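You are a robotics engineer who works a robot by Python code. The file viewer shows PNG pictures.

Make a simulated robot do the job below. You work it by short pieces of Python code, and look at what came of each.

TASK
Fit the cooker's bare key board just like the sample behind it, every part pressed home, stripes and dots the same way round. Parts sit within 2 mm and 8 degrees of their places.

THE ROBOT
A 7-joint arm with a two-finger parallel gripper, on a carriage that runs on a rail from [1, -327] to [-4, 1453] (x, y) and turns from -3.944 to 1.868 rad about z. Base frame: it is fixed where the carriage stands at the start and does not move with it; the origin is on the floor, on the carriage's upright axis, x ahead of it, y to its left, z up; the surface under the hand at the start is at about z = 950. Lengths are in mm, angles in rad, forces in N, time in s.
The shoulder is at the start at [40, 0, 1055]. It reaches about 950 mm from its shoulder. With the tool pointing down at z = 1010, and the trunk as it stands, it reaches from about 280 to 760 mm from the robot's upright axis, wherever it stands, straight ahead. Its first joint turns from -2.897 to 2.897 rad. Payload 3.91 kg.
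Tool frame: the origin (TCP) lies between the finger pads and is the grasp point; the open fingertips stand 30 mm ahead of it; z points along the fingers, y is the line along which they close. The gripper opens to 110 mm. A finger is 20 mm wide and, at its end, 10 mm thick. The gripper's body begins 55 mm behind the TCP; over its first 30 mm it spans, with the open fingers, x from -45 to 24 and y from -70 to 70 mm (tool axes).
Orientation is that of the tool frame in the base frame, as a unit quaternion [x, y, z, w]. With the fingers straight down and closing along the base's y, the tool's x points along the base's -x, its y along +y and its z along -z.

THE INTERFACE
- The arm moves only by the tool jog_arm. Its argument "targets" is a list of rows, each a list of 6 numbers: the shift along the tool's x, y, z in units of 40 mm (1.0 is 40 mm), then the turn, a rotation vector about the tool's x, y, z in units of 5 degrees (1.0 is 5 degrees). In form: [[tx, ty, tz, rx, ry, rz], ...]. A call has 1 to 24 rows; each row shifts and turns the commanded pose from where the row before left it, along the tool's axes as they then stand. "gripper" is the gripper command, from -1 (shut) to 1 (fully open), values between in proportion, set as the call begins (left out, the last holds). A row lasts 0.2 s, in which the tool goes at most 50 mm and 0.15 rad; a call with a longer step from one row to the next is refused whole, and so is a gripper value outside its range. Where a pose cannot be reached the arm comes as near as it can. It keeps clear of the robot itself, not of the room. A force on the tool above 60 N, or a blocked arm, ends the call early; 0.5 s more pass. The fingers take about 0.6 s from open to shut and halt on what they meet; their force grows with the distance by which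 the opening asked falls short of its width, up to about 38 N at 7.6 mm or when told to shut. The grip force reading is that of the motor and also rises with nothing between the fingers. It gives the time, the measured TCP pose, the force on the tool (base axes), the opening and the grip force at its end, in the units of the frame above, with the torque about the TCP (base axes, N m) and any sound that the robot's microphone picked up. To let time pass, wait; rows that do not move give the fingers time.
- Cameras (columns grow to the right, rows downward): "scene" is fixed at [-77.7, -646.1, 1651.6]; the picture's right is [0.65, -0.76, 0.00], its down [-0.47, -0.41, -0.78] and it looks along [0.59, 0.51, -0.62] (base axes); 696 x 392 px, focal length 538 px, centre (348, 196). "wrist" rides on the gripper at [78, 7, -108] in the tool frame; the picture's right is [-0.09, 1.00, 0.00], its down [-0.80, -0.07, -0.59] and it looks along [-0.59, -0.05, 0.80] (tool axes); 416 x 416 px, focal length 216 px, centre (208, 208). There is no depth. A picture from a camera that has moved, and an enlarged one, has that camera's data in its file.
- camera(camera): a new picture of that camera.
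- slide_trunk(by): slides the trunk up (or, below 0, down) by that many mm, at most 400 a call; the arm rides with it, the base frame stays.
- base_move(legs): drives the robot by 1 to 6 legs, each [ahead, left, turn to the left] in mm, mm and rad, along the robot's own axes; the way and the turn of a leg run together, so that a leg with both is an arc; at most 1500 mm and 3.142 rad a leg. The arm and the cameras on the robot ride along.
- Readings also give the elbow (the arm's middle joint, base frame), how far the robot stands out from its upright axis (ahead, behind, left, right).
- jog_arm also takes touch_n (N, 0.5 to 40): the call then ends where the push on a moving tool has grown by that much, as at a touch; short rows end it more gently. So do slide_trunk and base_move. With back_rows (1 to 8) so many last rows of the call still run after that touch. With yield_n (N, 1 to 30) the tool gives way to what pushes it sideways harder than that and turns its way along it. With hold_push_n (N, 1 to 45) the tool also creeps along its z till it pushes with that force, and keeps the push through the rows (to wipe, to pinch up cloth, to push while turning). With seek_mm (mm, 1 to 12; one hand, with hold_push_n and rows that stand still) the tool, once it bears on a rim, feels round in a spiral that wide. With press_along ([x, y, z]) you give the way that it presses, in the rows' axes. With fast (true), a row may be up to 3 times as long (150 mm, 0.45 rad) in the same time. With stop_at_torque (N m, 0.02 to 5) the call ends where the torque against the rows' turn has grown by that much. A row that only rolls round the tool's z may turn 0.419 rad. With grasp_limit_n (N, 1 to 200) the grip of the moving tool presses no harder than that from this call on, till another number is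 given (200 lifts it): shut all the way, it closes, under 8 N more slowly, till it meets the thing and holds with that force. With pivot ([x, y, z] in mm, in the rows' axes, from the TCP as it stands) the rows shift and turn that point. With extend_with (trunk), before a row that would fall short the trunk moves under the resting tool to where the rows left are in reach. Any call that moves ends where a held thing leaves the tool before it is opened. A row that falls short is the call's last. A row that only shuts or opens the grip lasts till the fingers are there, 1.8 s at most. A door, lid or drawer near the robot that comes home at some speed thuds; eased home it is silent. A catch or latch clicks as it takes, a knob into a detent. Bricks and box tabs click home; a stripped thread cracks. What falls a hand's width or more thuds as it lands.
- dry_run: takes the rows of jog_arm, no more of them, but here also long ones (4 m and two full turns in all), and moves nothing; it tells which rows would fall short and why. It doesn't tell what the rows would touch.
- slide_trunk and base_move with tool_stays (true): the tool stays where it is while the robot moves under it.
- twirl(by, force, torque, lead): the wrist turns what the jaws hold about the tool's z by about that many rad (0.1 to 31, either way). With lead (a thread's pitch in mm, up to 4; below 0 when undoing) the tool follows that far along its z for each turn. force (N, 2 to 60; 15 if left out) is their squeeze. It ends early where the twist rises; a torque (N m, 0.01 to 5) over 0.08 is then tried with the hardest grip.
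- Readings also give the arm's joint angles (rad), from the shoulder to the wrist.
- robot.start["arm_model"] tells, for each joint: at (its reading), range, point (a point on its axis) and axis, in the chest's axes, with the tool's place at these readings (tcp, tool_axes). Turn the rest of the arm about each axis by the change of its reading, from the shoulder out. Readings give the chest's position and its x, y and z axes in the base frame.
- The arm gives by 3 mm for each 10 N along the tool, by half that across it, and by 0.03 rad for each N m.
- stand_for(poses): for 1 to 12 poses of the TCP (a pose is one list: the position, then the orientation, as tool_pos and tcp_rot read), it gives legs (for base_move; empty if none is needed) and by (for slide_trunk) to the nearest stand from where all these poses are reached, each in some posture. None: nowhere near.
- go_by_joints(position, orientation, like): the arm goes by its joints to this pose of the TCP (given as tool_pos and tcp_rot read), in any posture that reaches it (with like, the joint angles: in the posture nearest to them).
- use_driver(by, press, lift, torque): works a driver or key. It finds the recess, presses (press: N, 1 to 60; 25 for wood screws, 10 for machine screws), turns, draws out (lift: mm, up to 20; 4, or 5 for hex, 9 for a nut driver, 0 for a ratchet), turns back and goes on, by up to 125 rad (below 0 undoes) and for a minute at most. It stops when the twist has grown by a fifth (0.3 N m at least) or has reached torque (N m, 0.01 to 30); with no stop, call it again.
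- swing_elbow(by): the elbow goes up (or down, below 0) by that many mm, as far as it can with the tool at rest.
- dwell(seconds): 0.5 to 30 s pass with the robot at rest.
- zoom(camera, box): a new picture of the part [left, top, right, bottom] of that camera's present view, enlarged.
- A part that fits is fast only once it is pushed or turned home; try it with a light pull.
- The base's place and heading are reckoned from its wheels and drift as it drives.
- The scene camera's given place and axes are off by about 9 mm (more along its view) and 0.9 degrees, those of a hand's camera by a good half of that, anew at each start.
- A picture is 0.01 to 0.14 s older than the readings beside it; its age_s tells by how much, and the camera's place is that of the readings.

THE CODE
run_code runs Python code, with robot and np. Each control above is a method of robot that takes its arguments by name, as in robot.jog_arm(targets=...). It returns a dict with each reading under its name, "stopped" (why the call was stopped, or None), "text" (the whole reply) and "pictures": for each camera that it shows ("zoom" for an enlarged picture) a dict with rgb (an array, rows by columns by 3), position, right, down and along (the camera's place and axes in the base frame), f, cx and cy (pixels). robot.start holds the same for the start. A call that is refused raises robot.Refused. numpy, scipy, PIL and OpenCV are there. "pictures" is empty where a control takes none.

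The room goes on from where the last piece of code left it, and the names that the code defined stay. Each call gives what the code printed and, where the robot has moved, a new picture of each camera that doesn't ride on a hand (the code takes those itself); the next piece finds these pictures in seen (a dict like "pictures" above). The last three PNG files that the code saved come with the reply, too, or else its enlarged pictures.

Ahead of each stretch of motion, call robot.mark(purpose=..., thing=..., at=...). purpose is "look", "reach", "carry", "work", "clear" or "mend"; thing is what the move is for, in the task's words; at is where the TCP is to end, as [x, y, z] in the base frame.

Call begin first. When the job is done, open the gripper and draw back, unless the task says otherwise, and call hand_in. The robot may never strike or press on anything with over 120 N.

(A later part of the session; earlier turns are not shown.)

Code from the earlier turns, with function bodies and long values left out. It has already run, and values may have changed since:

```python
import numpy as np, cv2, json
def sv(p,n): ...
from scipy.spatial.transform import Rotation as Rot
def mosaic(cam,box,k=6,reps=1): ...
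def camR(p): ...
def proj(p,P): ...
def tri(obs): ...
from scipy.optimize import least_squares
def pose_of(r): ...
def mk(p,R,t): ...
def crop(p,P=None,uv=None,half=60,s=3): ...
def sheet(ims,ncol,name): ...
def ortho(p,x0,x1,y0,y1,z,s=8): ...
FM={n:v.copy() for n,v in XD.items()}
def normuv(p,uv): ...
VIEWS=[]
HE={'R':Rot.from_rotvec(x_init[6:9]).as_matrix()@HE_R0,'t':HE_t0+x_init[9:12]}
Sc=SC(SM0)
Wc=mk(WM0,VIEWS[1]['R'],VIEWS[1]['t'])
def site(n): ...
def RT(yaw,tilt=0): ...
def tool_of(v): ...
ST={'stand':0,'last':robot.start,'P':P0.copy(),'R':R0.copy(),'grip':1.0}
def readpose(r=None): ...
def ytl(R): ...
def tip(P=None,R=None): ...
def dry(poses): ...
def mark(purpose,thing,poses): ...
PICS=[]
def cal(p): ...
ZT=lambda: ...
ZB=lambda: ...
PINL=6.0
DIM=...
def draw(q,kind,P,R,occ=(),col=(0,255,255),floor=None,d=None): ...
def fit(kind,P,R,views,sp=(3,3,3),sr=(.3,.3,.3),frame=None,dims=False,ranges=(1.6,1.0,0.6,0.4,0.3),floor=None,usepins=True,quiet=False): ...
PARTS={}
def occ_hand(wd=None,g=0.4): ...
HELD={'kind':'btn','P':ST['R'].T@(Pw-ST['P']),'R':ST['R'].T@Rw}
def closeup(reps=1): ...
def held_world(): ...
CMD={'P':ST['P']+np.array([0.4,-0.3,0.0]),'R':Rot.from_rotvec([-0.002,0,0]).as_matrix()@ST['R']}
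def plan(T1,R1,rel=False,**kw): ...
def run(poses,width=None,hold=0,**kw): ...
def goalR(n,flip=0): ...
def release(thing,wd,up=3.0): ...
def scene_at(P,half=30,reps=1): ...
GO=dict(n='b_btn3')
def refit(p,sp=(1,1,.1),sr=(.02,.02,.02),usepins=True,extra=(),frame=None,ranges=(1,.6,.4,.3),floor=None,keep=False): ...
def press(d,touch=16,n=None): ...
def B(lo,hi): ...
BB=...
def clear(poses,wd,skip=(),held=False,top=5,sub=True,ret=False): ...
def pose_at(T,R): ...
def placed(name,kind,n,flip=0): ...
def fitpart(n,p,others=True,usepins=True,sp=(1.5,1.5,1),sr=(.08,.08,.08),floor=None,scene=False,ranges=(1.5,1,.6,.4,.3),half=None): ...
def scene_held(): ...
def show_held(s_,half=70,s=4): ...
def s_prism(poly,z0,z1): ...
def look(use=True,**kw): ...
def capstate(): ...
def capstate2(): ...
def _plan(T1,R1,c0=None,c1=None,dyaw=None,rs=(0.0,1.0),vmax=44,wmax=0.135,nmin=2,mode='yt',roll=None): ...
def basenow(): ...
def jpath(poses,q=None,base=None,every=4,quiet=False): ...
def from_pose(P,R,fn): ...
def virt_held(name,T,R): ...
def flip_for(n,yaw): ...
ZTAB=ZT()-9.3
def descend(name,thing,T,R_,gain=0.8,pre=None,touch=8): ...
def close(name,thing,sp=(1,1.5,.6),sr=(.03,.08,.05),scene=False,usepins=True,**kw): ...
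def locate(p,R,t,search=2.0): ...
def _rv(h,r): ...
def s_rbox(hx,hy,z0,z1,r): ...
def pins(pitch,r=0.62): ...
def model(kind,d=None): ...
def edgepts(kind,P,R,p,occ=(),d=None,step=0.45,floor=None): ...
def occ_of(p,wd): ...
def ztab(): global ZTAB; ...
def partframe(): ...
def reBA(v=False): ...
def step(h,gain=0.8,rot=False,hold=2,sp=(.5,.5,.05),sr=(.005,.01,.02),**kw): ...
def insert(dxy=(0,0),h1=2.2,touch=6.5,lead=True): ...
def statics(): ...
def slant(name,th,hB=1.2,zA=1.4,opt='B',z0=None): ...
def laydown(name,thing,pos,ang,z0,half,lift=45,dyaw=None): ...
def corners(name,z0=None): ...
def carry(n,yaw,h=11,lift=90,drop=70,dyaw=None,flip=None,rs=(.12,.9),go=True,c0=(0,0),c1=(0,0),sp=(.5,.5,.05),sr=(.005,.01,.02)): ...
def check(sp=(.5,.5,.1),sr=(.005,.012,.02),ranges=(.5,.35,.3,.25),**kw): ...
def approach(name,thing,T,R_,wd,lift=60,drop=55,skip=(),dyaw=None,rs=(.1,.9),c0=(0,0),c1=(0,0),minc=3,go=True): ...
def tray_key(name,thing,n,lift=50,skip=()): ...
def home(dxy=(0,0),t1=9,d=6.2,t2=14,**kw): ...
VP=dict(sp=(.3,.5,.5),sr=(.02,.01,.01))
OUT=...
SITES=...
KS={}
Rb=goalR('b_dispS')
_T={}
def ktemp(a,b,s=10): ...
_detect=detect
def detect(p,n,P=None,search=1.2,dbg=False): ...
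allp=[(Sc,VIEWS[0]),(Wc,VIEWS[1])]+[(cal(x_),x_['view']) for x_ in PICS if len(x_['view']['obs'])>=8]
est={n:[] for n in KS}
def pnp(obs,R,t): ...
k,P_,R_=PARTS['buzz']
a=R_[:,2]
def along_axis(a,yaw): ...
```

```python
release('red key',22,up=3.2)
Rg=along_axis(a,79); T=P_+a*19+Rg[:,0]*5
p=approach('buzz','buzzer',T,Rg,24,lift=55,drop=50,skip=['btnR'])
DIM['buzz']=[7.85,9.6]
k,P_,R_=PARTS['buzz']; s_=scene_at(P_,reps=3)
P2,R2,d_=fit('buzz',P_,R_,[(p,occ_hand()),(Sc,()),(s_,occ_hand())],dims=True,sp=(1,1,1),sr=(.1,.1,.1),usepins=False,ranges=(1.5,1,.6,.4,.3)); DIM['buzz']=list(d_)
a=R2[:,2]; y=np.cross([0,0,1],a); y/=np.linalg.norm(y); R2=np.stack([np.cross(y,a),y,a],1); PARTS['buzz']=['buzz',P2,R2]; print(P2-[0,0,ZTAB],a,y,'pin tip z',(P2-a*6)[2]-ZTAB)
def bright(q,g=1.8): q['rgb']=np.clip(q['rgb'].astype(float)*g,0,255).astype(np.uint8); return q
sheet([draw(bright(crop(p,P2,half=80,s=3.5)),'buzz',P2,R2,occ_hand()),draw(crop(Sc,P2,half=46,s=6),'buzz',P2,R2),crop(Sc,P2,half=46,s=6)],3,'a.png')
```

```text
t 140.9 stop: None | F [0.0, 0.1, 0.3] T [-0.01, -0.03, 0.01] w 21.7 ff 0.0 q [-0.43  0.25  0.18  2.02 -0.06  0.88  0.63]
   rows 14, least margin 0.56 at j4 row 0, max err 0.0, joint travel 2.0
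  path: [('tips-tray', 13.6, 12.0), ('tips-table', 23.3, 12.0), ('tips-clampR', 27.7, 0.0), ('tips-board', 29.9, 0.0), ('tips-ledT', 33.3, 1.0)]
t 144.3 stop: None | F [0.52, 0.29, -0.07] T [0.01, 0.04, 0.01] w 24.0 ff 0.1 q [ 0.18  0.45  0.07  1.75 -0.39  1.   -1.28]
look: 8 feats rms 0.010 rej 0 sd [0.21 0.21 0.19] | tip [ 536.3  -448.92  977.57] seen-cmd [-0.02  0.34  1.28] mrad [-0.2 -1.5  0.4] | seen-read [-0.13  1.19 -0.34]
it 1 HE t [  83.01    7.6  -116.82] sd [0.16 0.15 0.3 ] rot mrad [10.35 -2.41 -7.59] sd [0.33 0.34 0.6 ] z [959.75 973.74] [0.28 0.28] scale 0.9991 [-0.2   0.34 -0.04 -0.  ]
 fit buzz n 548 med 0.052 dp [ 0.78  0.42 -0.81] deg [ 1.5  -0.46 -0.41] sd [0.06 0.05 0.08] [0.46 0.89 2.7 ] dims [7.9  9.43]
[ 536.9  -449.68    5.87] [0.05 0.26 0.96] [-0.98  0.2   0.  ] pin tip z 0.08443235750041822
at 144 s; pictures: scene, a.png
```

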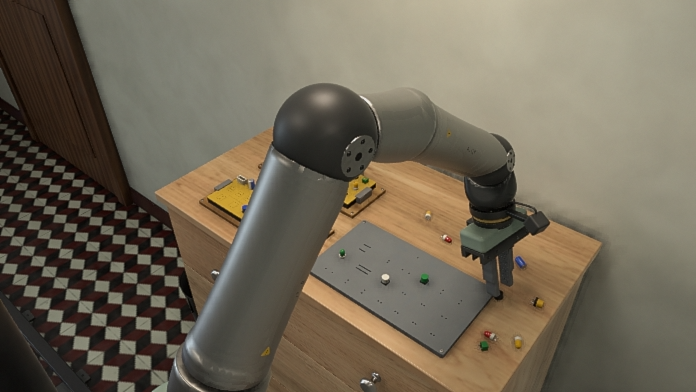

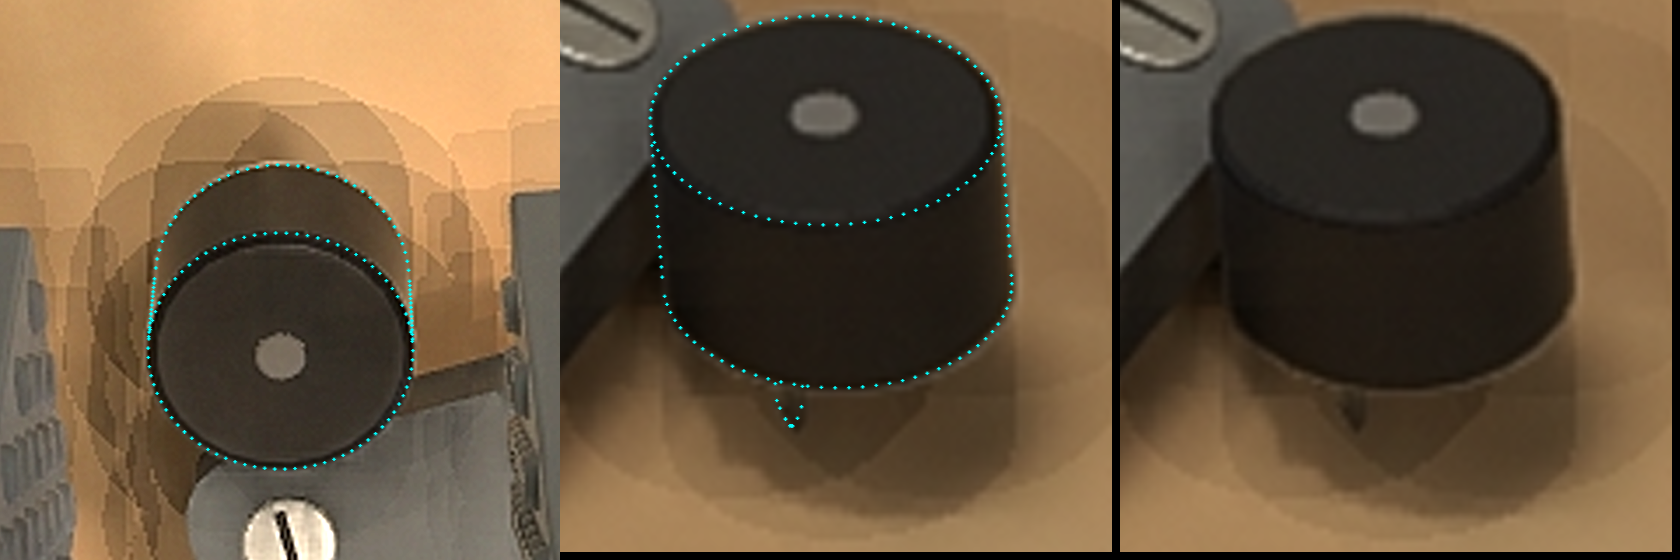

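```python
BB['buzz']=(7.9,7.9,9.5)
P2,R2,_=fit('buzz',*PARTS['buzz'][1:3],[(p,occ_hand()),(Sc,()),(s_,occ_hand())],sp=(.3,.3,.3),sr=(.02,.02,.08),ranges=(.6,.4,.3)); PARTS['buzz']=['buzz',P2,R2]; print(R2[:,1],R2[:,2])
a=R2[:,2]; yw=np.degrees(np.arctan2(R2[1,1],R2[0,1]))-90; Rg=along_axis(a,yw); print(yw,Rg[:,1])
T=P2+a*4.0+Rg[:,0]*5
e=tip(CMD['P'],CMD['R'])-tip(); pl=plan(T+0.8*e,Rg,vmax=6); clear(pl,20,skip=['buzz'],top=3)
mark('reach','buzzer',pl); r=run(pl,hold=2,width=20,touch_n=8); p=look(); print('  off',ST['R'].T@(tip()-T))
pa=closeup() if False else None
k,P_,R_=PARTS['buzz']; sv(draw(bright(crop(p,P_,half=80,s=3.5)),'buzz',P_,R_,occ_hand()),'a.png')
```

```text
fit buzz n 580 med 0.056 dp [ 0.01 -0.02 -0.03] deg [-0.11  0.42  1.38] sd [0.06 0.04 0.06] [0.4  0.56 1.53]
[-0.98  0.17  0.01] [0.05 0.27 0.96]
80.05522824242442 [-0.98  0.17  0.01]
  clear: tips-tray 0.1@4, tips-table 7.4@4, fing-tray 23.0@4 of 5
t 145.8 stop: None | F [0.01, 0.05, -0.56] T [-0.01, 0.01, 0.0] w 19.9 ff 0.1 q [ 0.2   0.47  0.08  1.76 -0.38  0.96 -1.31]
look: 8 feats rms 0.007 rej 0 sd [0.17 0.18 0.16] | tip [ 537.11 -453.05  960.81] seen-cmd [0.8  0.55 0.59] mrad [ 0.1 -2.7  0.2] | seen-read [ 1.11 -0.04  0.03]
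  off [-0.51 -0.74  0.09]
at 146 s; pictures: scene, a.png
```

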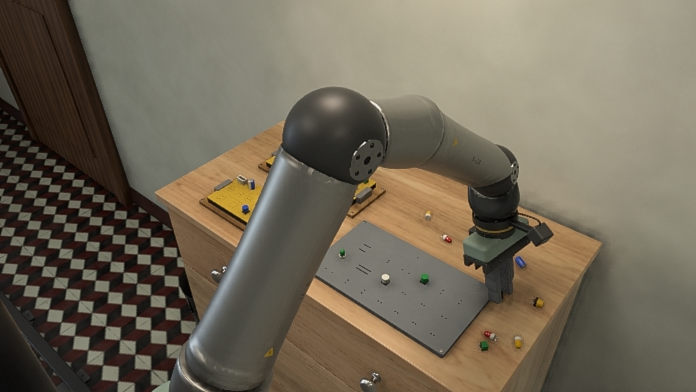

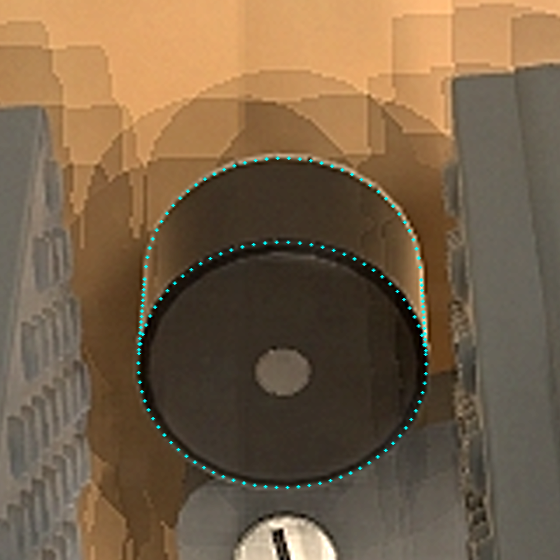

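```python
pl=[(CMD['P']+CMD['R']@[0.3,0.7,0],CMD['R'])]; mark('reach','buzzer',pl); r=run(pl,hold=1)
kind,Pw,Rw=PARTS['buzz']; r=run([],width=0,hold=3); p=look()
HELD.clear(); HELD.update(name='buzz',kind=kind,P=ST['R'].T@(Pw-ST['P']),R=ST['R'].T@Rw); GO['thing']='buzzer'
s_=scene_held(); q1=refit(closeup(),sp=(.7,1,.15),sr=(.015,.02,.001),usepins=False,keep=True,extra=[s_]); print(HELD['P'],HELD['R'].T)
o=[bright(q1),bright(show_held(s_,s=3,half=84))]
q=carry('b_buzz',0,h=10.5,lift=65,drop=60,c0=(0,-8),sp=(.05,.5,.5),sr=(.001,.005,.005)); sheet(o+([q] if q else []),3,'a.png')
```

```text
t 146.3 stop: None | F [-0.1, 0.6, -0.1] T [-0.02, 0.0, -0.03] w 19.9 ff 0.2 q [ 0.2   0.47  0.08  1.76 -0.38  0.96 -1.31]
t 147.3 stop: None | F [0.05, -0.11, 0.14] T [0.02, 0.02, 0.03] w 14.5 ff 37.7 q [ 0.2   0.47  0.08  1.76 -0.38  0.96 -1.31]
look: 8 feats rms 0.006 rej 0 sd [0.17 0.18 0.16] | tip [ 535.9  -453.5   960.81] seen-cmd [0.18 0.16 0.39] mrad [-0.2 -2.5 -0. ] | seen-read [ 0.9   0.53 -0.06]
 fit buzz n 140 med 0.033 dp [-0.09  0.22 -0.06] deg [ 0.05  0.39 -0.  ] sd [0.1  0.09 0.13] [0.67 0.58 0.06]
[-5.2  -0.12 33.67] [[-1.    0.    0.01]
 [ 0.    1.   -0.  ]
 [-0.01 -0.   -1.  ]]
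  to [457.   -60.12 987.87] [ 0.1 -0.4 -0.1]
  clear: tips-film 0.7@0, tips-board 3.5@0, fing-film 15.8@0, tips-base 17.2@0 of 1
   rows 15, least margin 0.74 at j4 row 11, max err 0.0, joint travel 1.9
  path: [('tips-film', np.float64(4.2), 13.0), ('part-board', np.float64(4.5), 13.0), ('part-film', np.float64(13.7), 13.0), ('tips-board', np.float64(14.0), 13.0), ('part-base', np.float64(18.2), 13.0)]
t 150.8 stop: None | F [0.09, 0.47, 0.17] T [0.0, -0.01, -0.01] w 14.5 ff 38.4 q [-0.46  0.37  0.13  1.81 -0.06  0.96  0.6 ]
look: 68 feats rms 0.031 rej 0 sd [0.05 0.02 0.02] | tip [457.05 -59.81 987.54] seen-cmd [ 0.05  0.31 -0.33] mrad [-1.9  3.1  2.6] | seen-read [ 0.03 -0.93 -0.12]
it 3 HE t [  83.04    7.56 -116.89] sd [0.15 0.15 0.29] rot mrad [10.37 -2.41 -7.51] sd [0.32 0.33 0.58] z [959.8  973.78] [0.28 0.28] scale 0.9992 [-0.1   0.24 -0.05 -0.  ]
 fit buzz n 110 med 0.034 dp [ 0.    0.02 -0.13] deg [ 0.   -0.03  0.01] sd [0.05 0.08 0.06] [0.06 0.27 0.28]
  pin tips - holes [0.14 0.31 4.19] base h 10.19 tilt/yaw deg [-0.11  0.15  0.15]
at 151 s; pictures: scene, a.png
```

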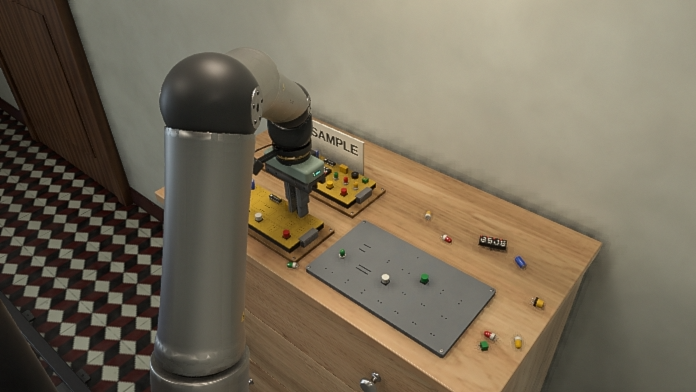

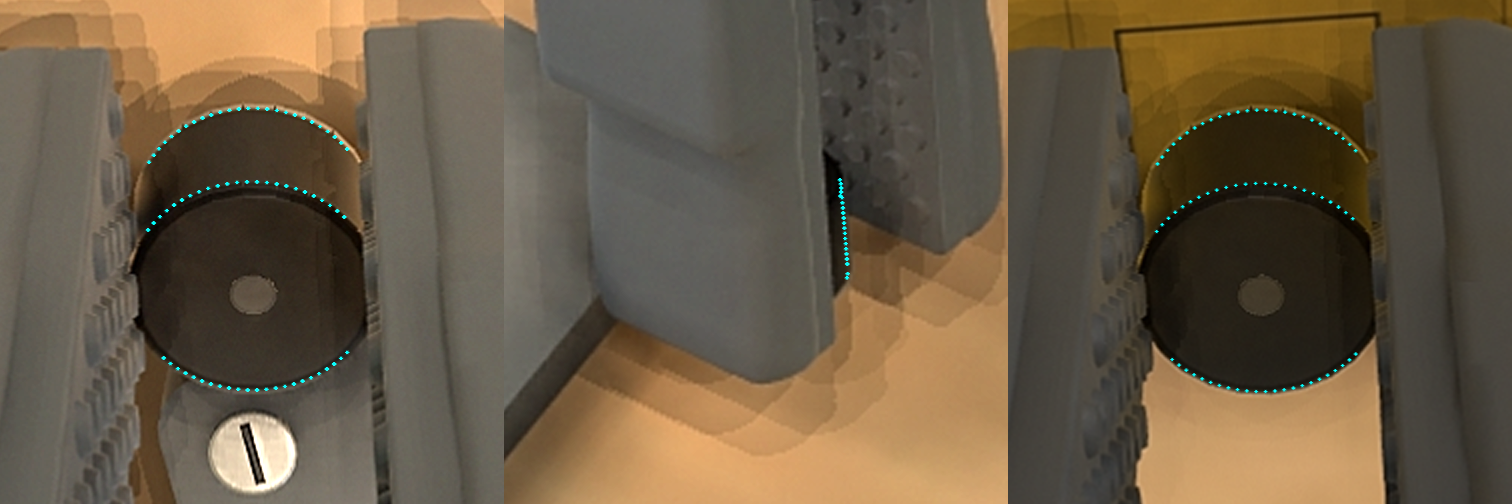

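```python
sv(home(dxy=(-0.05,0),t1=8.5,d=6.5,sp=(.3,.5,.5),sr=(.001,.02,.01)),'a.png')
```

```text
t 152.8 stop: None | F [-1.3, -0.6, 3.4] T [0.01, -0.02, -0.03] w 14.5 ff 38.2 q [-0.46  0.38  0.12  1.82 -0.06  0.95  0.6 ]
t 154.4 stop: None | F [-2.13, 0.34, 8.56] T [0.03, 0.07, -0.03] w 14.5 ff 38.2 q [-0.46  0.38  0.12  1.82 -0.06  0.93  0.6 ]
   > heard: snap
look: 59 feats rms 0.027 rej 0 sd [0.07 0.03 0.03] | tip [457.13 -59.81 976.92] seen-cmd [0.32 0.54 3.59] mrad [0.7 1.6 3. ] | seen-read [-0.34 -0.61 -0.53]
 fit buzz n 50 med 0.033 dp [ 0.08 -0.02 -0.22] deg [ 0.   -0.27 -0.01] sd [0.28 0.13 0.22] [0.06 0.99 0.56]
  pin tips - holes [ 0.36  0.29 -6.37] base h -0.37 tilt/yaw deg [ 0.04 -0.15  0.2 ]
at 154 s; pictures: scene, a.png
```

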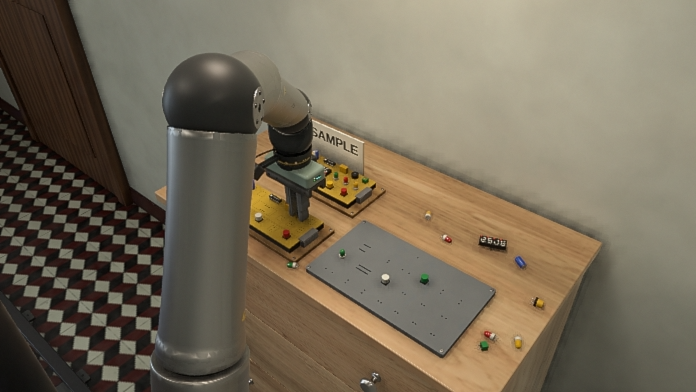

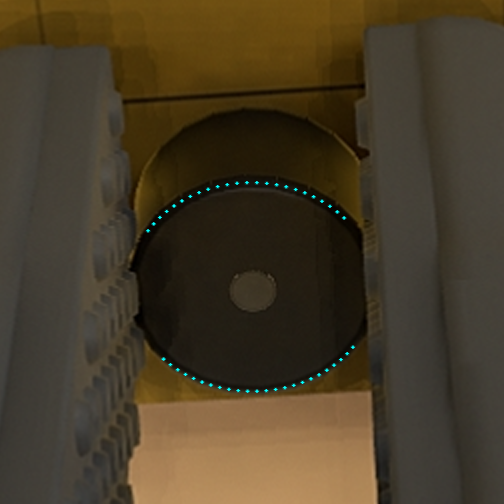

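```python
placed('buzz','buzz','b_buzz')
for n in('ledR2','ledY2','trim','btnY','capL','ledR1','ledY1','disp'): print(n,PARTS[n][1]-[0,0,ZTAB],PARTS[n][2][:,2],PARTS[n][2][:,1])
for th in(48,51,54): T,R_=slant('ledR2',th); print(th,np.round(ytl(R_)),end=''); clear([pose_at(T,R_)],14.5,skip=['ledR2'],top=5)
T,R_=slant('ledR2',52); pl=plan(T+[0,0,16],R_,c0=[0,0,70],c1=[0,0,70],rs=(.1,.9)); jpath(pl); clear(pl[1:],20,skip=['buzz']); dry(pl)
```

```text
ledR2 [ 458.36 -483.78    5.71] [ 0.    1.   -0.08] [-1.   -0.   -0.05]
ledY2 [ 480.66 -513.03    5.59] [-0.88 -0.47 -0.05] [-0.25  0.38  0.89]
trim [ 430.96 -476.12    5.45] [ 0.76 -0.65 -0.02] [0.65 0.76 0.01]
btnY [ 565.58 -500.51    7.19] [ 0.15 -0.99 -0.01] [ 0.99  0.15 -0.03]
capL [ 641.47 -432.78    5.45] [-0.55 -0.84 -0.02] [-0.   -0.02  1.  ]
ledR1 [ 605.41 -297.84    5.69] [-0.05 -1.   -0.07] [ 0.98 -0.03 -0.2 ]
ledY1 [ 633.4  -242.24    5.98] [ 0.9   0.42 -0.09] [-0.4   0.9   0.16]
disp [ 645.22 -379.02    5.56] [0.08 0.03 1.  ] [ 0.38 -0.93  0.  ]
48 [90. 52.  0.]  clear: tips-trim 0.8@0, tips-table 1.4@0, fing-tray 8.4@0, tips-tray 11.3@0, body-tray 14.9@0 of 1
51 [90. 55.  0.]  clear: tips-trim 0.8@0, tips-table 1.4@0, fing-tray 7.3@0, body-tray 10.2@0, tips-tray 10.3@0 of 1
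54 [90. 58.  0.]  clear: tips-trim 0.9@0, tips-table 1.4@0, body-tray 5.4@0, fing-tray 6.1@0, tips-tray 9.2@0 of 1
     3 [-0.29  0.32  0.09  1.8  -0.01  1.18  0.13] err 0.0 wrist [ 492. -143. 1251.] elbow [ 190. -268. 1405.]
     7 [-0.22  0.39  0.05  1.72 -0.19  1.43 -0.35] err 0.0 wrist [ 533. -185. 1241.] elbow [ 217. -275. 1393.]
     11 [-0.23  0.41 -0.    1.81 -0.53  1.43 -0.68] err 0.0 wrist [ 524. -203. 1204.] elbow [ 222. -274. 1391.]
     15 [-0.22  0.38 -0.09  2.1  -1.04  1.18 -0.72] err 0.0 wrist [ 463. -254. 1136.] elbow [ 213. -281. 1396.]
     17 [-0.18  0.43 -0.1   2.14 -1.13  1.1  -0.66] err 0.0 wrist [ 459. -280. 1106.] elbow [ 231. -287. 1387.]
   rows 18, least margin 0.43 at j4 row 17, max err 0.0, joint travel 1.9
  clear: tips-trim 7.5@16, tips-ledR2 8.4@16, tips-table 17.4@16, fing-tray 21.0@16, tips-tray 23.2@16 of 17
18 rows; every row is in reach
at 154 s; pictures: scene
```

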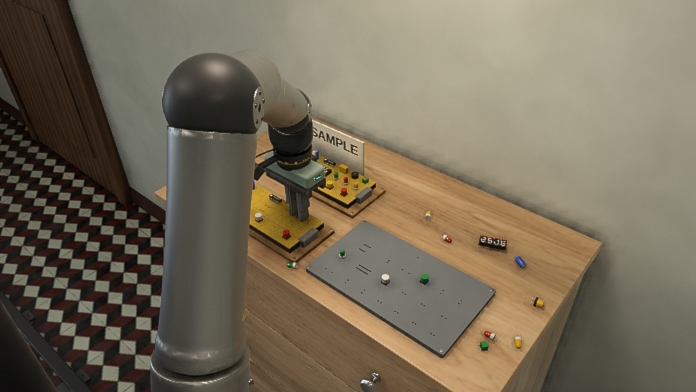

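```python
def release(thing,wd,up=3.0,side=(0,0)):
    pl=[(CMD['P']+[side[0],side[1],up],CMD['R'])]; mark('clear',thing,pl); return run(pl,width=wd,hold=1)
release('buzzer',19.5,up=3.2,side=(0,-0.5))
T,R_=slant('ledR2',54)
p=approach('ledR2','red LED',T+[0.5,0,15],R_,17.5,lift=70,drop=70,skip=['buzz'])
o=fitpart('ledR2',p,sp=(1,1,.5),sr=(.05,.1,.03)); o+=fitpart('trim',p,sp=(1,1,.5),sr=(.02,.02,.03)); sheet(o,2,'a.png')
```

```text
t 155.3 stop: None | F [0.2, -0.2, -0.7] T [-0.04, -0.03, -0.01] w 19.3 ff 0.1 q [-0.45  0.38  0.12  1.83 -0.06  0.93  0.6 ]
   rows 18, least margin 0.42 at j4 row 17, max err 0.0, joint travel 2.0
  path: [('tips-trim', 6.8, 16.0), ('tips-table', 16.4, 16.0), ('fing-tray', 19.3, 16.0), ('body-tray', 20.4, 16.0), ('tips-tray', 21.9, 16.0)]
t 159.4 stop: None | F [-0.21, -0.25, -0.15] T [0.0, -0.01, -0.03] w 17.2 ff 0.1 q [-0.11  0.44 -0.01  2.14 -1.18  1.16 -0.62]
look: too few features 0
it 1 HE t [  83.04    7.56 -116.89] sd [0.15 0.15 0.29] rot mrad [10.37 -2.41 -7.51] sd [0.32 0.33 0.58] z [959.8  973.78] [0.28 0.28] scale 0.9992 [-0.1   0.24 -0.05 -0.  ]
 fit led n 671 med 0.079 dp [-0.03 -0.02 -0.01] deg [-0.1  -1.85 -0.11] sd [0.04 0.03 0.06] [0.36 1.92 0.28]
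   ledR2 [ 458.33 -483.8   955.76] axis [ 0.01  1.   -0.08] pinline [-1.   -0.   -0.09]
 fit trim n 442 med 0.061 dp [-0.02 -0.01  0.01] deg [0.07 0.06 0.02] sd [0.03 0.03 0.05] [0.41 0.38 0.26]
   trim [ 430.94 -476.13  955.51] axis [ 0.76 -0.65 -0.02] pinline [0.65 0.76 0.01]
at 159 s; pictures: scene, a.png
```

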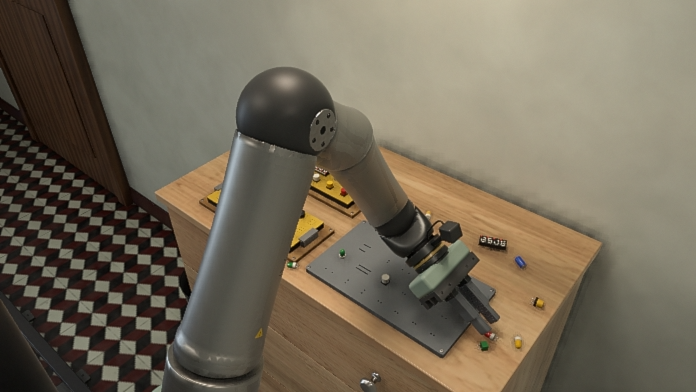

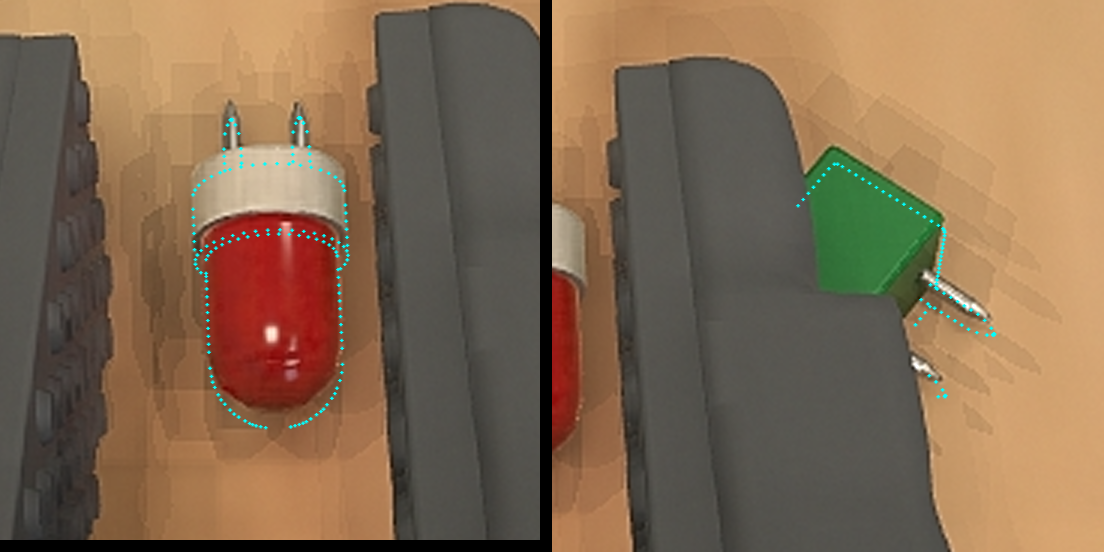

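```python
p=cal(PICS[-1])
def hp(o,s=3):
    g=np.log(o.astype(np.float32)[...,:2].mean(2)+5); return cv2.GaussianBlur(g,(0,0),0.5*s)-cv2.GaussianBlur(g,(0,0),3*s)
box=(340,620,-535,-400); oa,ob,oc=[ortho(x_,*box,ZTAB,3) for x_ in(p,Wc,Sc)]
v=lambda o:np.dstack([np.clip(128+hp(o)*2500,0,255).astype(np.uint8)]*3)
sheet([oa,v(oa),v(ob),v(oc)],4,'a.png')
```

```text
at 159 s; pictures: a.png
```

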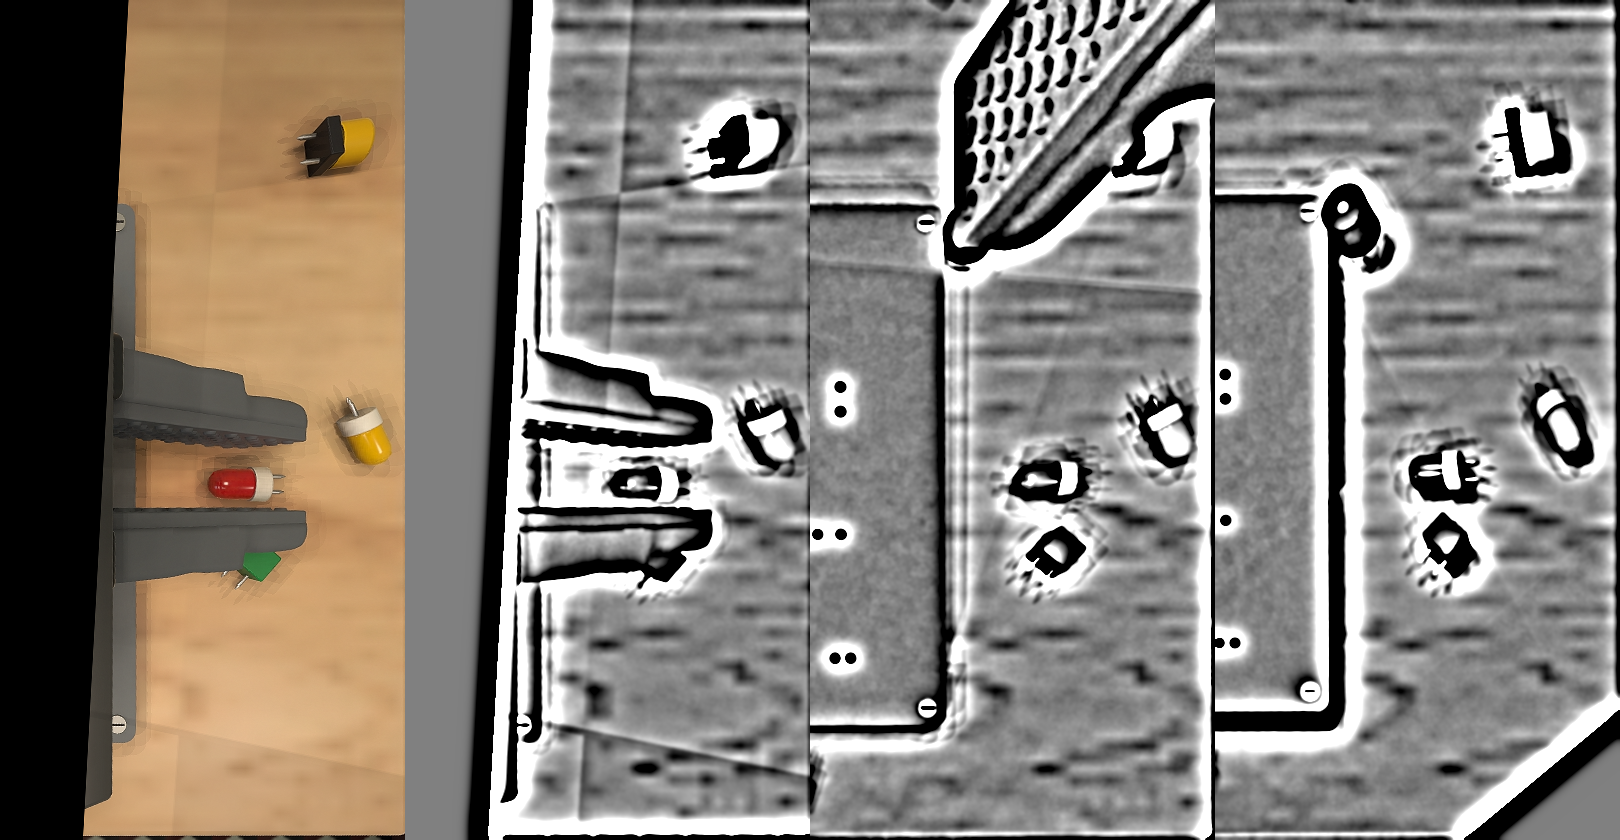

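```python
TBOX=(345,785,-528,-60); TS=2
def woodhp(p,z,occ=None):
    o=ortho(p,*TBOX,z,TS*2).astype(np.float32); o=cv2.resize(o,None,fx=.5,fy=.5,interpolation=cv2.INTER_AREA)
    r,g,b=o[...,0]+1,o[...,1],o[...,2]; m=(g/r>0.6)&(g/r<0.84)&(b/r>0.33)&(b/r<0.66)&(r>70)
    xs=TBOX[1]-(np.arange(o.shape[0])+.5)/TS; ys=TBOX[3]-(np.arange(o.shape[1])+.5)/TS; X_,Y_=np.meshgrid(xs,ys,indexing='ij')
    m&=~((X_>368)&(X_<562)&(Y_>-447)&(Y_<-138))&~((X_>368)&(X_<668)&(Y_>-134))
    m=cv2.erode(m.astype(np.uint8),np.ones((17,17))).astype(np.float32); L=np.log(r+g)
    nb=lambda s:cv2.GaussianBlur(L*m,(0,0),s*TS)/np.maximum(cv2.GaussianBlur(m,(0,0),s*TS),1e-3)
    return nb(0.6)-nb(2.5),cv2.erode(m,np.ones((9,9)))>0,X_,Y_
def woodfit(p,R,t,z=None,spos=1.5,srot=0.003,ref=None):
    z=ZTAB if z is None else z; a,ma,X_,Y_=ref or woodhp(Sc,z); R0_,t0_=R,t
    for it in range(9):
        b,mb,_,_=woodhp(mk(p,R,t),z); m=ma&mb; m[::2]=False; m[:,::2]=False
        if m.sum()<800: return R0_,t0_,None
        gx,gy=np.gradient((a+b)/2); gx=-gx[m]*TS; gy=-gy[m]*TS; e=(b-a*np.clip(np.median(np.abs(b[m]))/np.median(np.abs(a[m])),.5,2))[m]
        D=np.c_[X_[m],Y_[m],np.full(m.sum(),z)]-t; G=np.c_[gx,gy,-(gx*D[:,0]+gy*D[:,1])/D[:,2]]
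        J=np.c_[G,np.cross(D,G)]; sg=1.5*np.median(np.abs(e)); le=cv2.GaussianBlur(np.where(ma&mb,(b-a)**2,0).astype(np.float32),(0,0),2*TS)[m]
        w_=1/(1+le/(1.5*sg)**2)**2/sg**2/12
        x0=np.r_[t-t0_,Rot.from_matrix(R@R0_.T).as_rotvec()]; Pm=np.diag(np.r_[[1/spos**2]*3,[1/srot**2]*3]); Hh=J.T@(J*w_[:,None])+Pm
        dx=np.linalg.solve(Hh,J.T@(e*w_)-Pm@x0); t=t+dx[:3]; R=Rot.from_rotvec(dx[3:]).as_matrix()@R
        if np.abs(dx[:3]).max()<0.01: break
    return R,t,(int(m.sum()),float(np.corrcoef(a[m],b[m])[0,1]),np.linalg.inv(Hh),float(np.corrcoef(a[m][w_>np.median(w_)],b[m][w_>np.median(w_)])[0,1]))
for dz in(-0.6,-0.25,0,0.3):
    R,t,inf=woodfit(Wc,camR(Wc),Wc['position'],z=ZTAB+dz,srot=1e-5); print(dz,t-Wc['position'],inf[:2],inf[3],np.sqrt(np.diag(inf[2]))[:3])
R,t,inf=woodfit(p,camR(p),p['position']); v=p['view']; Rt=R@HE['R'].T; Pt=t-Rt@HE['t']
print(inf[:2],inf[3],np.sqrt(np.diag(inf[2]))*[1,1,1,1e3,1e3,1e3],'tip moved',tip(Pt,Rt)-tip(),1e3*Rot.from_matrix(Rt@ST['R'].T).as_rotvec())
q=mk(p,R,t); sheet([draw(crop(q,PARTS[n][1],half=90,s=3),*PARTS[n]) for n in('ledR2','trim','ledY2')],3,'a.png')
```

```text
-0.6 [ 0.27  0.2  -0.2 ] (67879, 0.8885313849316944) 0.9874017101851731 [0.03 0.02 0.03]
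-0.25 [ 0.07  0.01 -0.06] (67606, 0.8843990719210214) 0.9874910131340605 [0.03 0.02 0.03]
0 [-0.07 -0.12  0.04] (67486, 0.8906152424165412) 0.9875741697786409 [0.03 0.02 0.03]
0.3 [-0.25 -0.29  0.17] (67530, 0.8844718658114382) 0.9873962011479065 [0.03 0.02 0.03]
(16098, 0.8623046346762464) 0.9857411703116803 [0.14 0.23 0.12 1.1  0.51 0.57] tip moved [-0.21  1.49  0.19] [ 0.9  -0.98  1.58]
at 159 s; pictures: a.png
```

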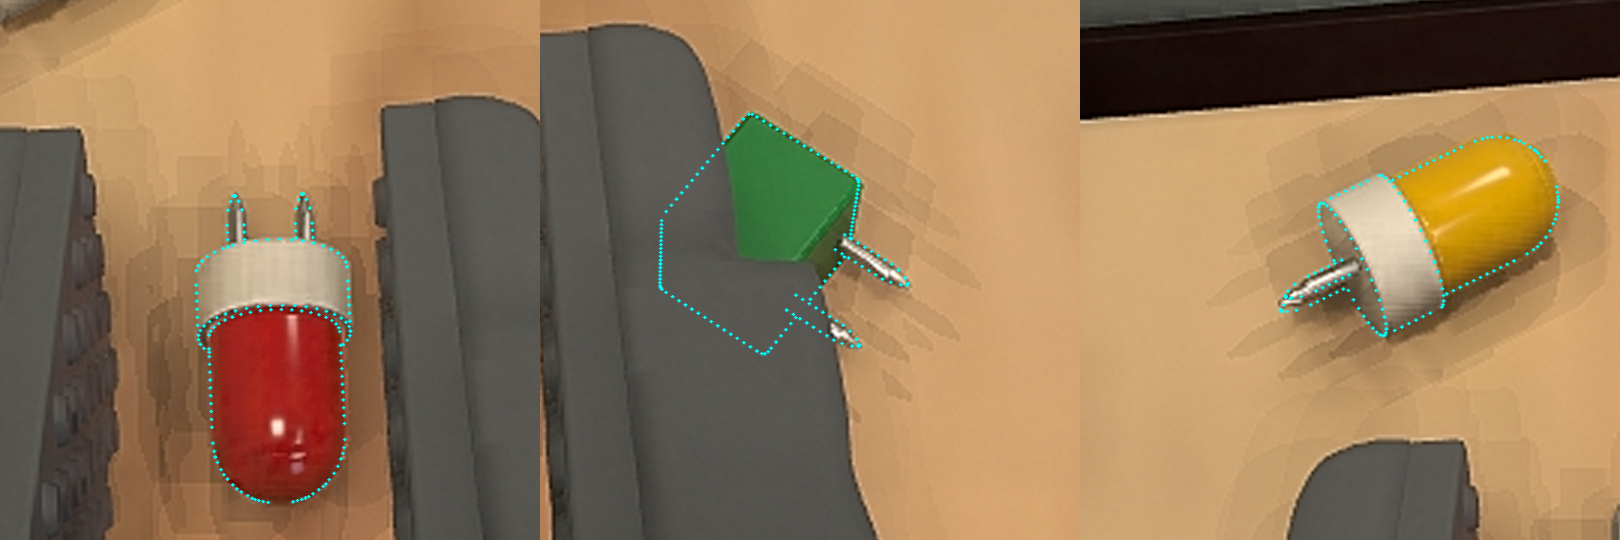

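```python
def ztab():
    global ZTAB; ZTAB=ZT()-9.95
ztab()
def look(use=True,box=(0,0,416,242),k=4,wood=None):
    p=mosaic('wrist',box,k=k); Pr,Rr=readpose(); R0_,t0_=Rr@HE['R'],Pr+Rr@HE['t']
    R,t,obs,inf=locate(p,R0_,t0_); src='%d feats'%len(obs)+(' rms %.3f sd %s'%(inf[0],inf[1][3:]) if inf else ''); ok=len(obs)>=4
    if wood or (wood is None and(len(obs)<8 or inf[1][3:].max()>0.15) and Pr[1]<-100):
        R2,t2,wi=woodfit(p,R,t,spos=1.5 if not ok else max(0.15,inf[1][3:].max()),srot=0.003 if not ok else max(0.001,inf[1][:3].max()))
        if wi and wi[3]>0.9: R,t=R2,t2; ok=True; src+=' + wood n %d corr %.2f sd %s'%(wi[0],wi[3],np.sqrt(np.diag(wi[2]))[:3]); obs={}
        else: src+=' wood failed %s'%str(wi and(wi[0],wi[3]))
    Pq,Rq=pose_of(ST['last'])
    v=dict(kind='wrist',obs=obs,R=R,t=t,P=Pq,Rt=Rq,stand=ST['stand'],skip=(not use) or any(np.allclose(u['P'],Pq) and len(u['obs'])>4 for u in VIEWS[1:])); VIEWS.append(v)
    p['view']=v; PICS.append(p)
    if len(PICS)>12: PICS.pop(0)
    Pt,Rt=tool_of(v); er=Rot.from_matrix(Rt@CMD['R'].T).as_rotvec()
    print('look:' if ok else 'look: NOT LOCATED',src,'| tip',tip(Pt,Rt),'seen-cmd',tip(Pt,Rt)-tip(CMD['P'],CMD['R']),'mrad',(1e3*er).round(1))
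    ST['P'],ST['R']=Pt,Rt; g=1.0 if ST.get('rebase') else 0.2 if use else 0; ST['rebase']=False
    CMD['P']=CMD['P']+g*(Pt-CMD['P']); CMD['R']=Rot.from_rotvec(g*er).as_matrix()@CMD['R']
    return mk(p,R,t)
_reBA=reBA
def reBA(v=False):
    w_=VIEWS[-1]
    if len(w_['obs'])>=5 and not w_.get('skip') and len(VIEWS)%4==0: _reBA(v)
p=look(); o=fitpart('ledR2',p,sp=(1,1,.3),sr=(.05,.1,.03))
T,R_=slant('ledR2',54,hB=1.3,zA=1.3); p=descend('ledR2','red LED',T+[0.4,0,0],R_,pre=13.8,gain=0.8)
o.append(draw(crop(p,PARTS['ledR2'][1],half=130,s=2),*PARTS['ledR2'])); sheet(o,2,'a.png')
```

```text
look: 0 feats + wood n 16125 corr 0.99 sd [0.13 0.21 0.11] | tip [ 459.42 -474.79  975.08] seen-cmd [0.55 1.56 0.11] mrad [ 1.  -0.9  0.8]
 fit led n 765 med 0.073 dp [ 0.02  0.01 -0.04] deg [-0.14 -0.48 -0.1 ] sd [0.03 0.03 0.06] [0.34 1.86 0.26]
   ledR2 [ 458.35 -483.79  955.72] axis [ 0.01  1.   -0.08] pinline [-1.    0.   -0.09]
  clear: tips-trim 0.6@4, tips-table 1.0@4, body-tray 4.7@4 of 5
t 161.0 stop: None | F [-0.09, -0.26, -0.19] T [0.02, -0.01, 0.01] w 14.5 ff 0.1 q [-0.11  0.48 -0.01  2.14 -1.19  1.14 -0.58]
look: 0 feats + wood n 15702 corr 0.99 sd [0.13 0.22 0.11] | tip [ 458.64 -476.77  960.1 ] seen-cmd [0.18 0.49 0.48] mrad [ 4.9 -1.7 -0.8]
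   low corner 1.74 over surface, board-side corner h 0.72, sideways 0.24
at 161 s; pictures: scene, a.png
```

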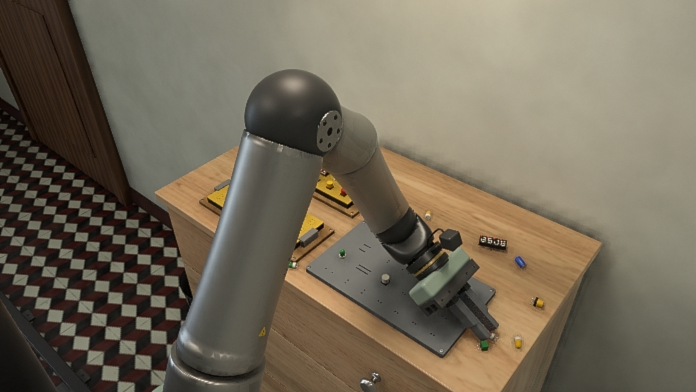

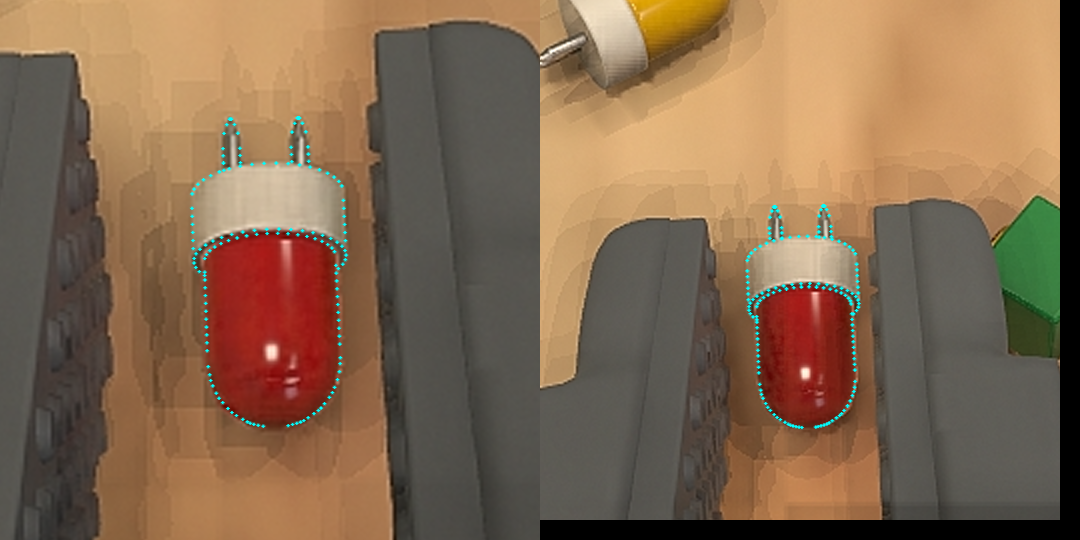

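```python
def nudge(thing,d):
    pl=[(CMD['P']+np.array(d,float),CMD['R'])]; mark('reach',thing,pl); return run(pl,hold=1)
nudge('red LED',[-0.2,0.65,-0.4])
o=close('ledR2','red LED',sp=(1,1,.15),sr=(.05,.04,.06),scene=True); sheet(o,2,'a.png')
```

```text
t 161.5 stop: None | F [-0.3, 0.6, -0.5] T [0.01, 0.0, 0.02] w 14.5 ff 0.1 q [-0.11  0.48 -0.01  2.14 -1.19  1.14 -0.57]
t 162.5 stop: None | F [0.32, -0.29, -0.04] T [0.0, 0.02, -0.01] w 7.9 ff 37.8 q [-0.11  0.48 -0.01  2.14 -1.19  1.14 -0.57]
look: 0 feats + wood n 15932 corr 0.98 sd [0.13 0.2  0.11] | tip [ 457.93 -475.95  959.14] seen-cmd [-0.37  0.56 -0.19] mrad [ 3.7 -1.6 -0.8]
 fit led n 237 med 0.077 dp [-0.27 -0.05  0.23] deg [-0.9  -1.45 -4.9 ] sd [0.05 0.08 0.09] [2.07 0.61 0.6 ]
 held at [ 1.53  0.03 38.55] axis [-0.57 -0.08 -0.82] pinline [-0.14  0.99 -0.01]
   low corner 0.76 over surface, board-side corner h 2.19, sideways -0.86
at 163 s; pictures: scene, a.png
```

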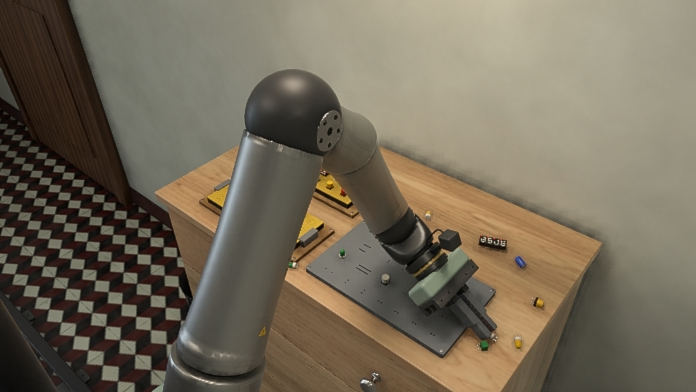

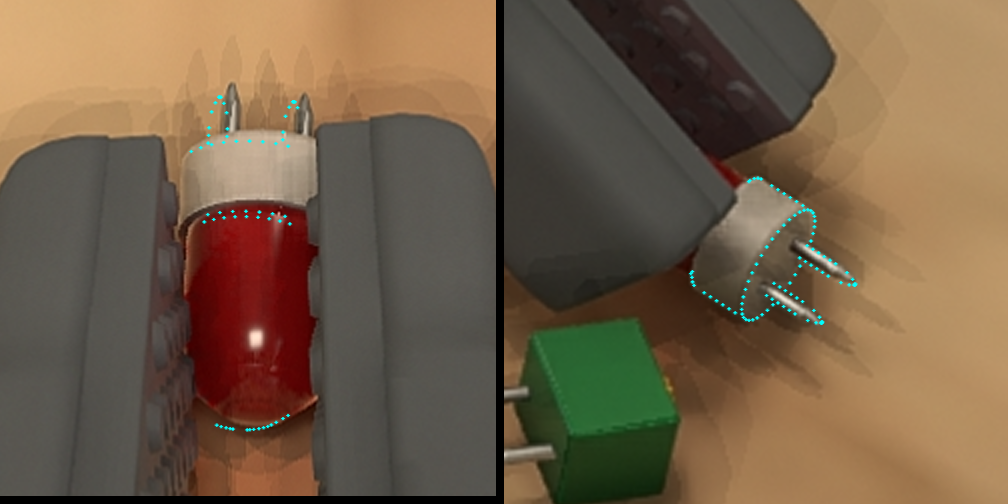

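```python
qa_,qb_=o
A,e1=tri([(qa_,233,83),(qb_,856-504,286)]); B_,e2=tri([(qa_,305,93),(qb_,822-504,324)]); print(A,e1,B_,e2,np.linalg.norm(A-B_))
def from_tips(A,B_,ref):
    m=(A+B_)/2; y=(A-B_)/np.linalg.norm(A-B_); a=ref-m; a/=np.linalg.norm(a); y=y-a*(a@y); y/=np.linalg.norm(y); return m+a*PINL,np.stack([np.cross(y,a),y,a],1)
Pw,Rw=held_world(); Pn,Rn=from_tips(B_,A,Pw+Rw[:,2]*12.5+ST['R'][:,1]*0.9)
HELD['P0']=ST['R'].T@(Pn-ST['P']); HELD['R0']=ST['R'].T@Rn; HELD['P'],HELD['R']=HELD['P0'],HELD['R0']
s_=scene_at(Pn,reps=3); pc=closeup(reps=2)
q=refit(pc,sp=(1,1,1),sr=(.15,.1,.1),frame=partframe(),ranges=(.8,.6,.4,.3,.25),keep=True,extra=[s_]); print(HELD['P'],HELD['R'].T); PARTS['ledR2']=['led',*held_world()]; corners('ledR2')
sheet([q,show_held(s_,s=5,half=50)],2,'a.png')
```

```text
[ 458.75 -490.66  957.71] [0.03106704517218625, 0.031067045172071543] [ 454.01 -490.06  956.77] [0.06771898805029747, 0.06771898805025692] 4.877396377890729
 fit led n 250 med 0.054 dp [0.19 0.01 0.37] deg [-3.61 -2.29 -0.43] sd [0.04 0.06 0.08] [2.54 0.54 0.53]
[ 2.47  0.92 38.17] [[-0.78 -0.24  0.58]
 [-0.25  0.97  0.07]
 [-0.58 -0.09 -0.81]]
   low corner 0.76 over surface, board-side corner h 2.39, sideways 0.00
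at 163 s; pictures: a.png
```

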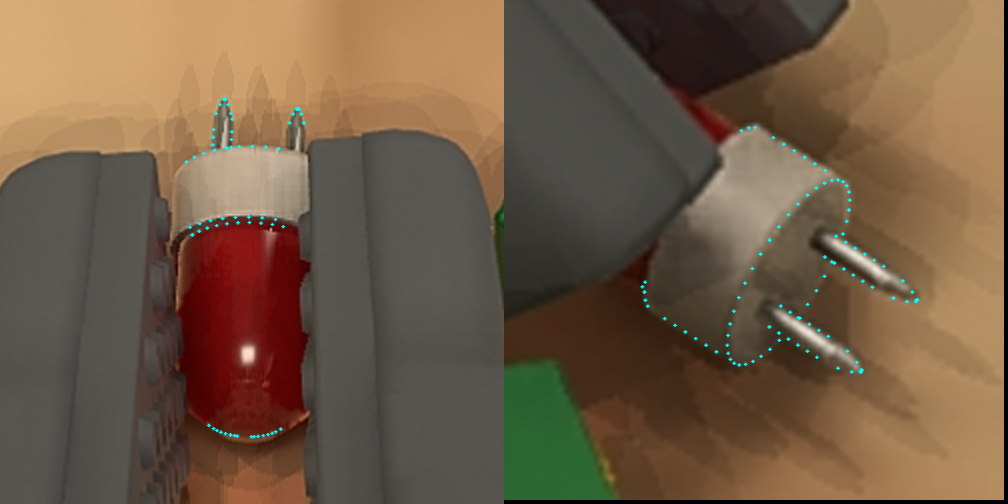

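```python
_statics2=statics
def statics():
    O=_statics2(); zb=ZB(); O['table']=B((341,-531,800),(788,265,ZTAB)); O['clampL']=B((409,130,900),(450.5,143,zb+3)); O['clampR']=B((410,-115.5,900),(451.5,-103,zb+3)); return O
q=carry('b_led1',0,lift=85,drop=65,sp=(.7,.7,.05),sr=(.01,.01,.03))
if q: sv(q,'a.png')
```

```text
to [429.08 113.57 992.93] [ 14.3 -35.3  -5. ]
  clear: tips-board 0.9@0, tips-clampL 1.1@0, tips-base 14.6@0, tips-conn 16.1@0 of 1
   rows 20, least margin 0.43 at j4 row 0, max err 0.0, joint travel 2.9
  path: [('part-board', np.float64(5.0), 18.0), ('tips-clampL', np.float64(10.7), 18.0), ('part-clampL', np.float64(11.9), 18.0), ('tips-board', np.float64(12.2), 18.0), ('part-base', np.float64(18.7), 18.0)]
t 167.0 stop: None | F [0.14, 0.28, -0.12] T [0.0, -0.04, 0.02] w 7.9 ff 37.8 q [-0.95  0.41  0.09  1.87 -0.92  0.65  1.44]
look: 39 feats rms 0.025 sd [0.04 0.07 0.07] | tip [428.96 113.12 991.91] seen-cmd [-0.11 -0.45 -1.02] mrad [1.7 3.  1.9]
 fit led n 106 med 0.029 dp [-0.13 -0.03  0.  ] deg [-0.02  0.04  0.89] sd [0.06 0.07 0.05] [0.57 0.45 0.58]
  pin tips - holes [-0.13 -0.54  3.84] base h 9.84 tilt/yaw deg [-0.78 -0.01  0.1 ]
at 167 s; pictures: scene, a.png
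```

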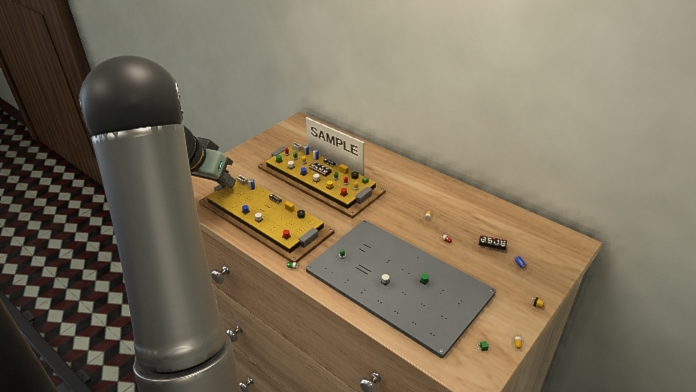

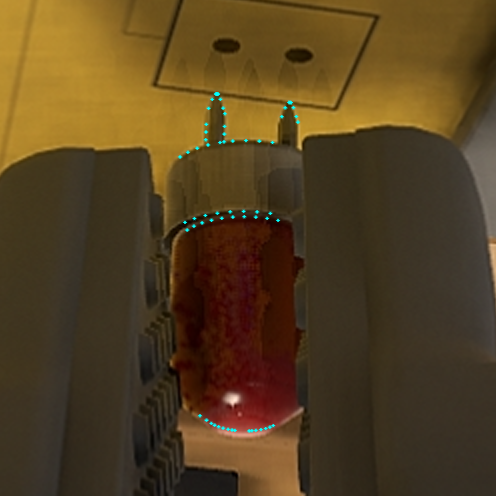

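```python
HELD['P0'],HELD['R0']=HELD['P'],HELD['R']
q=step(6.8,gain=0.8,sr=(.005,.005,.02)); sv(q,'a.png')
```

```text
t 167.7 stop: None | F [0.52, 0.27, 1.73] T [0.0, -0.07, -0.02] w 7.9 ff 38.4 q [-0.95  0.42  0.09  1.87 -0.92  0.65  1.44]
look: 35 feats rms 0.024 sd [0.05 0.07 0.08] | tip [429.12 113.07 989.04] seen-cmd [-0.04 -0.84 -0.64] mrad [2.1 1.4 1.1]
 fit led n 97 med 0.049 dp [ 0.04 -0.   -0.  ] deg [-0.   -0.05  0.09] sd [0.06 0.07 0.05] [0.29 0.27 0.58]
  pin tips - holes [ 0.05 -0.59  1.02] base h 7.02 tilt/yaw deg [-0.81 -0.14  0.07]
at 168 s; pictures: scene, a.png
```

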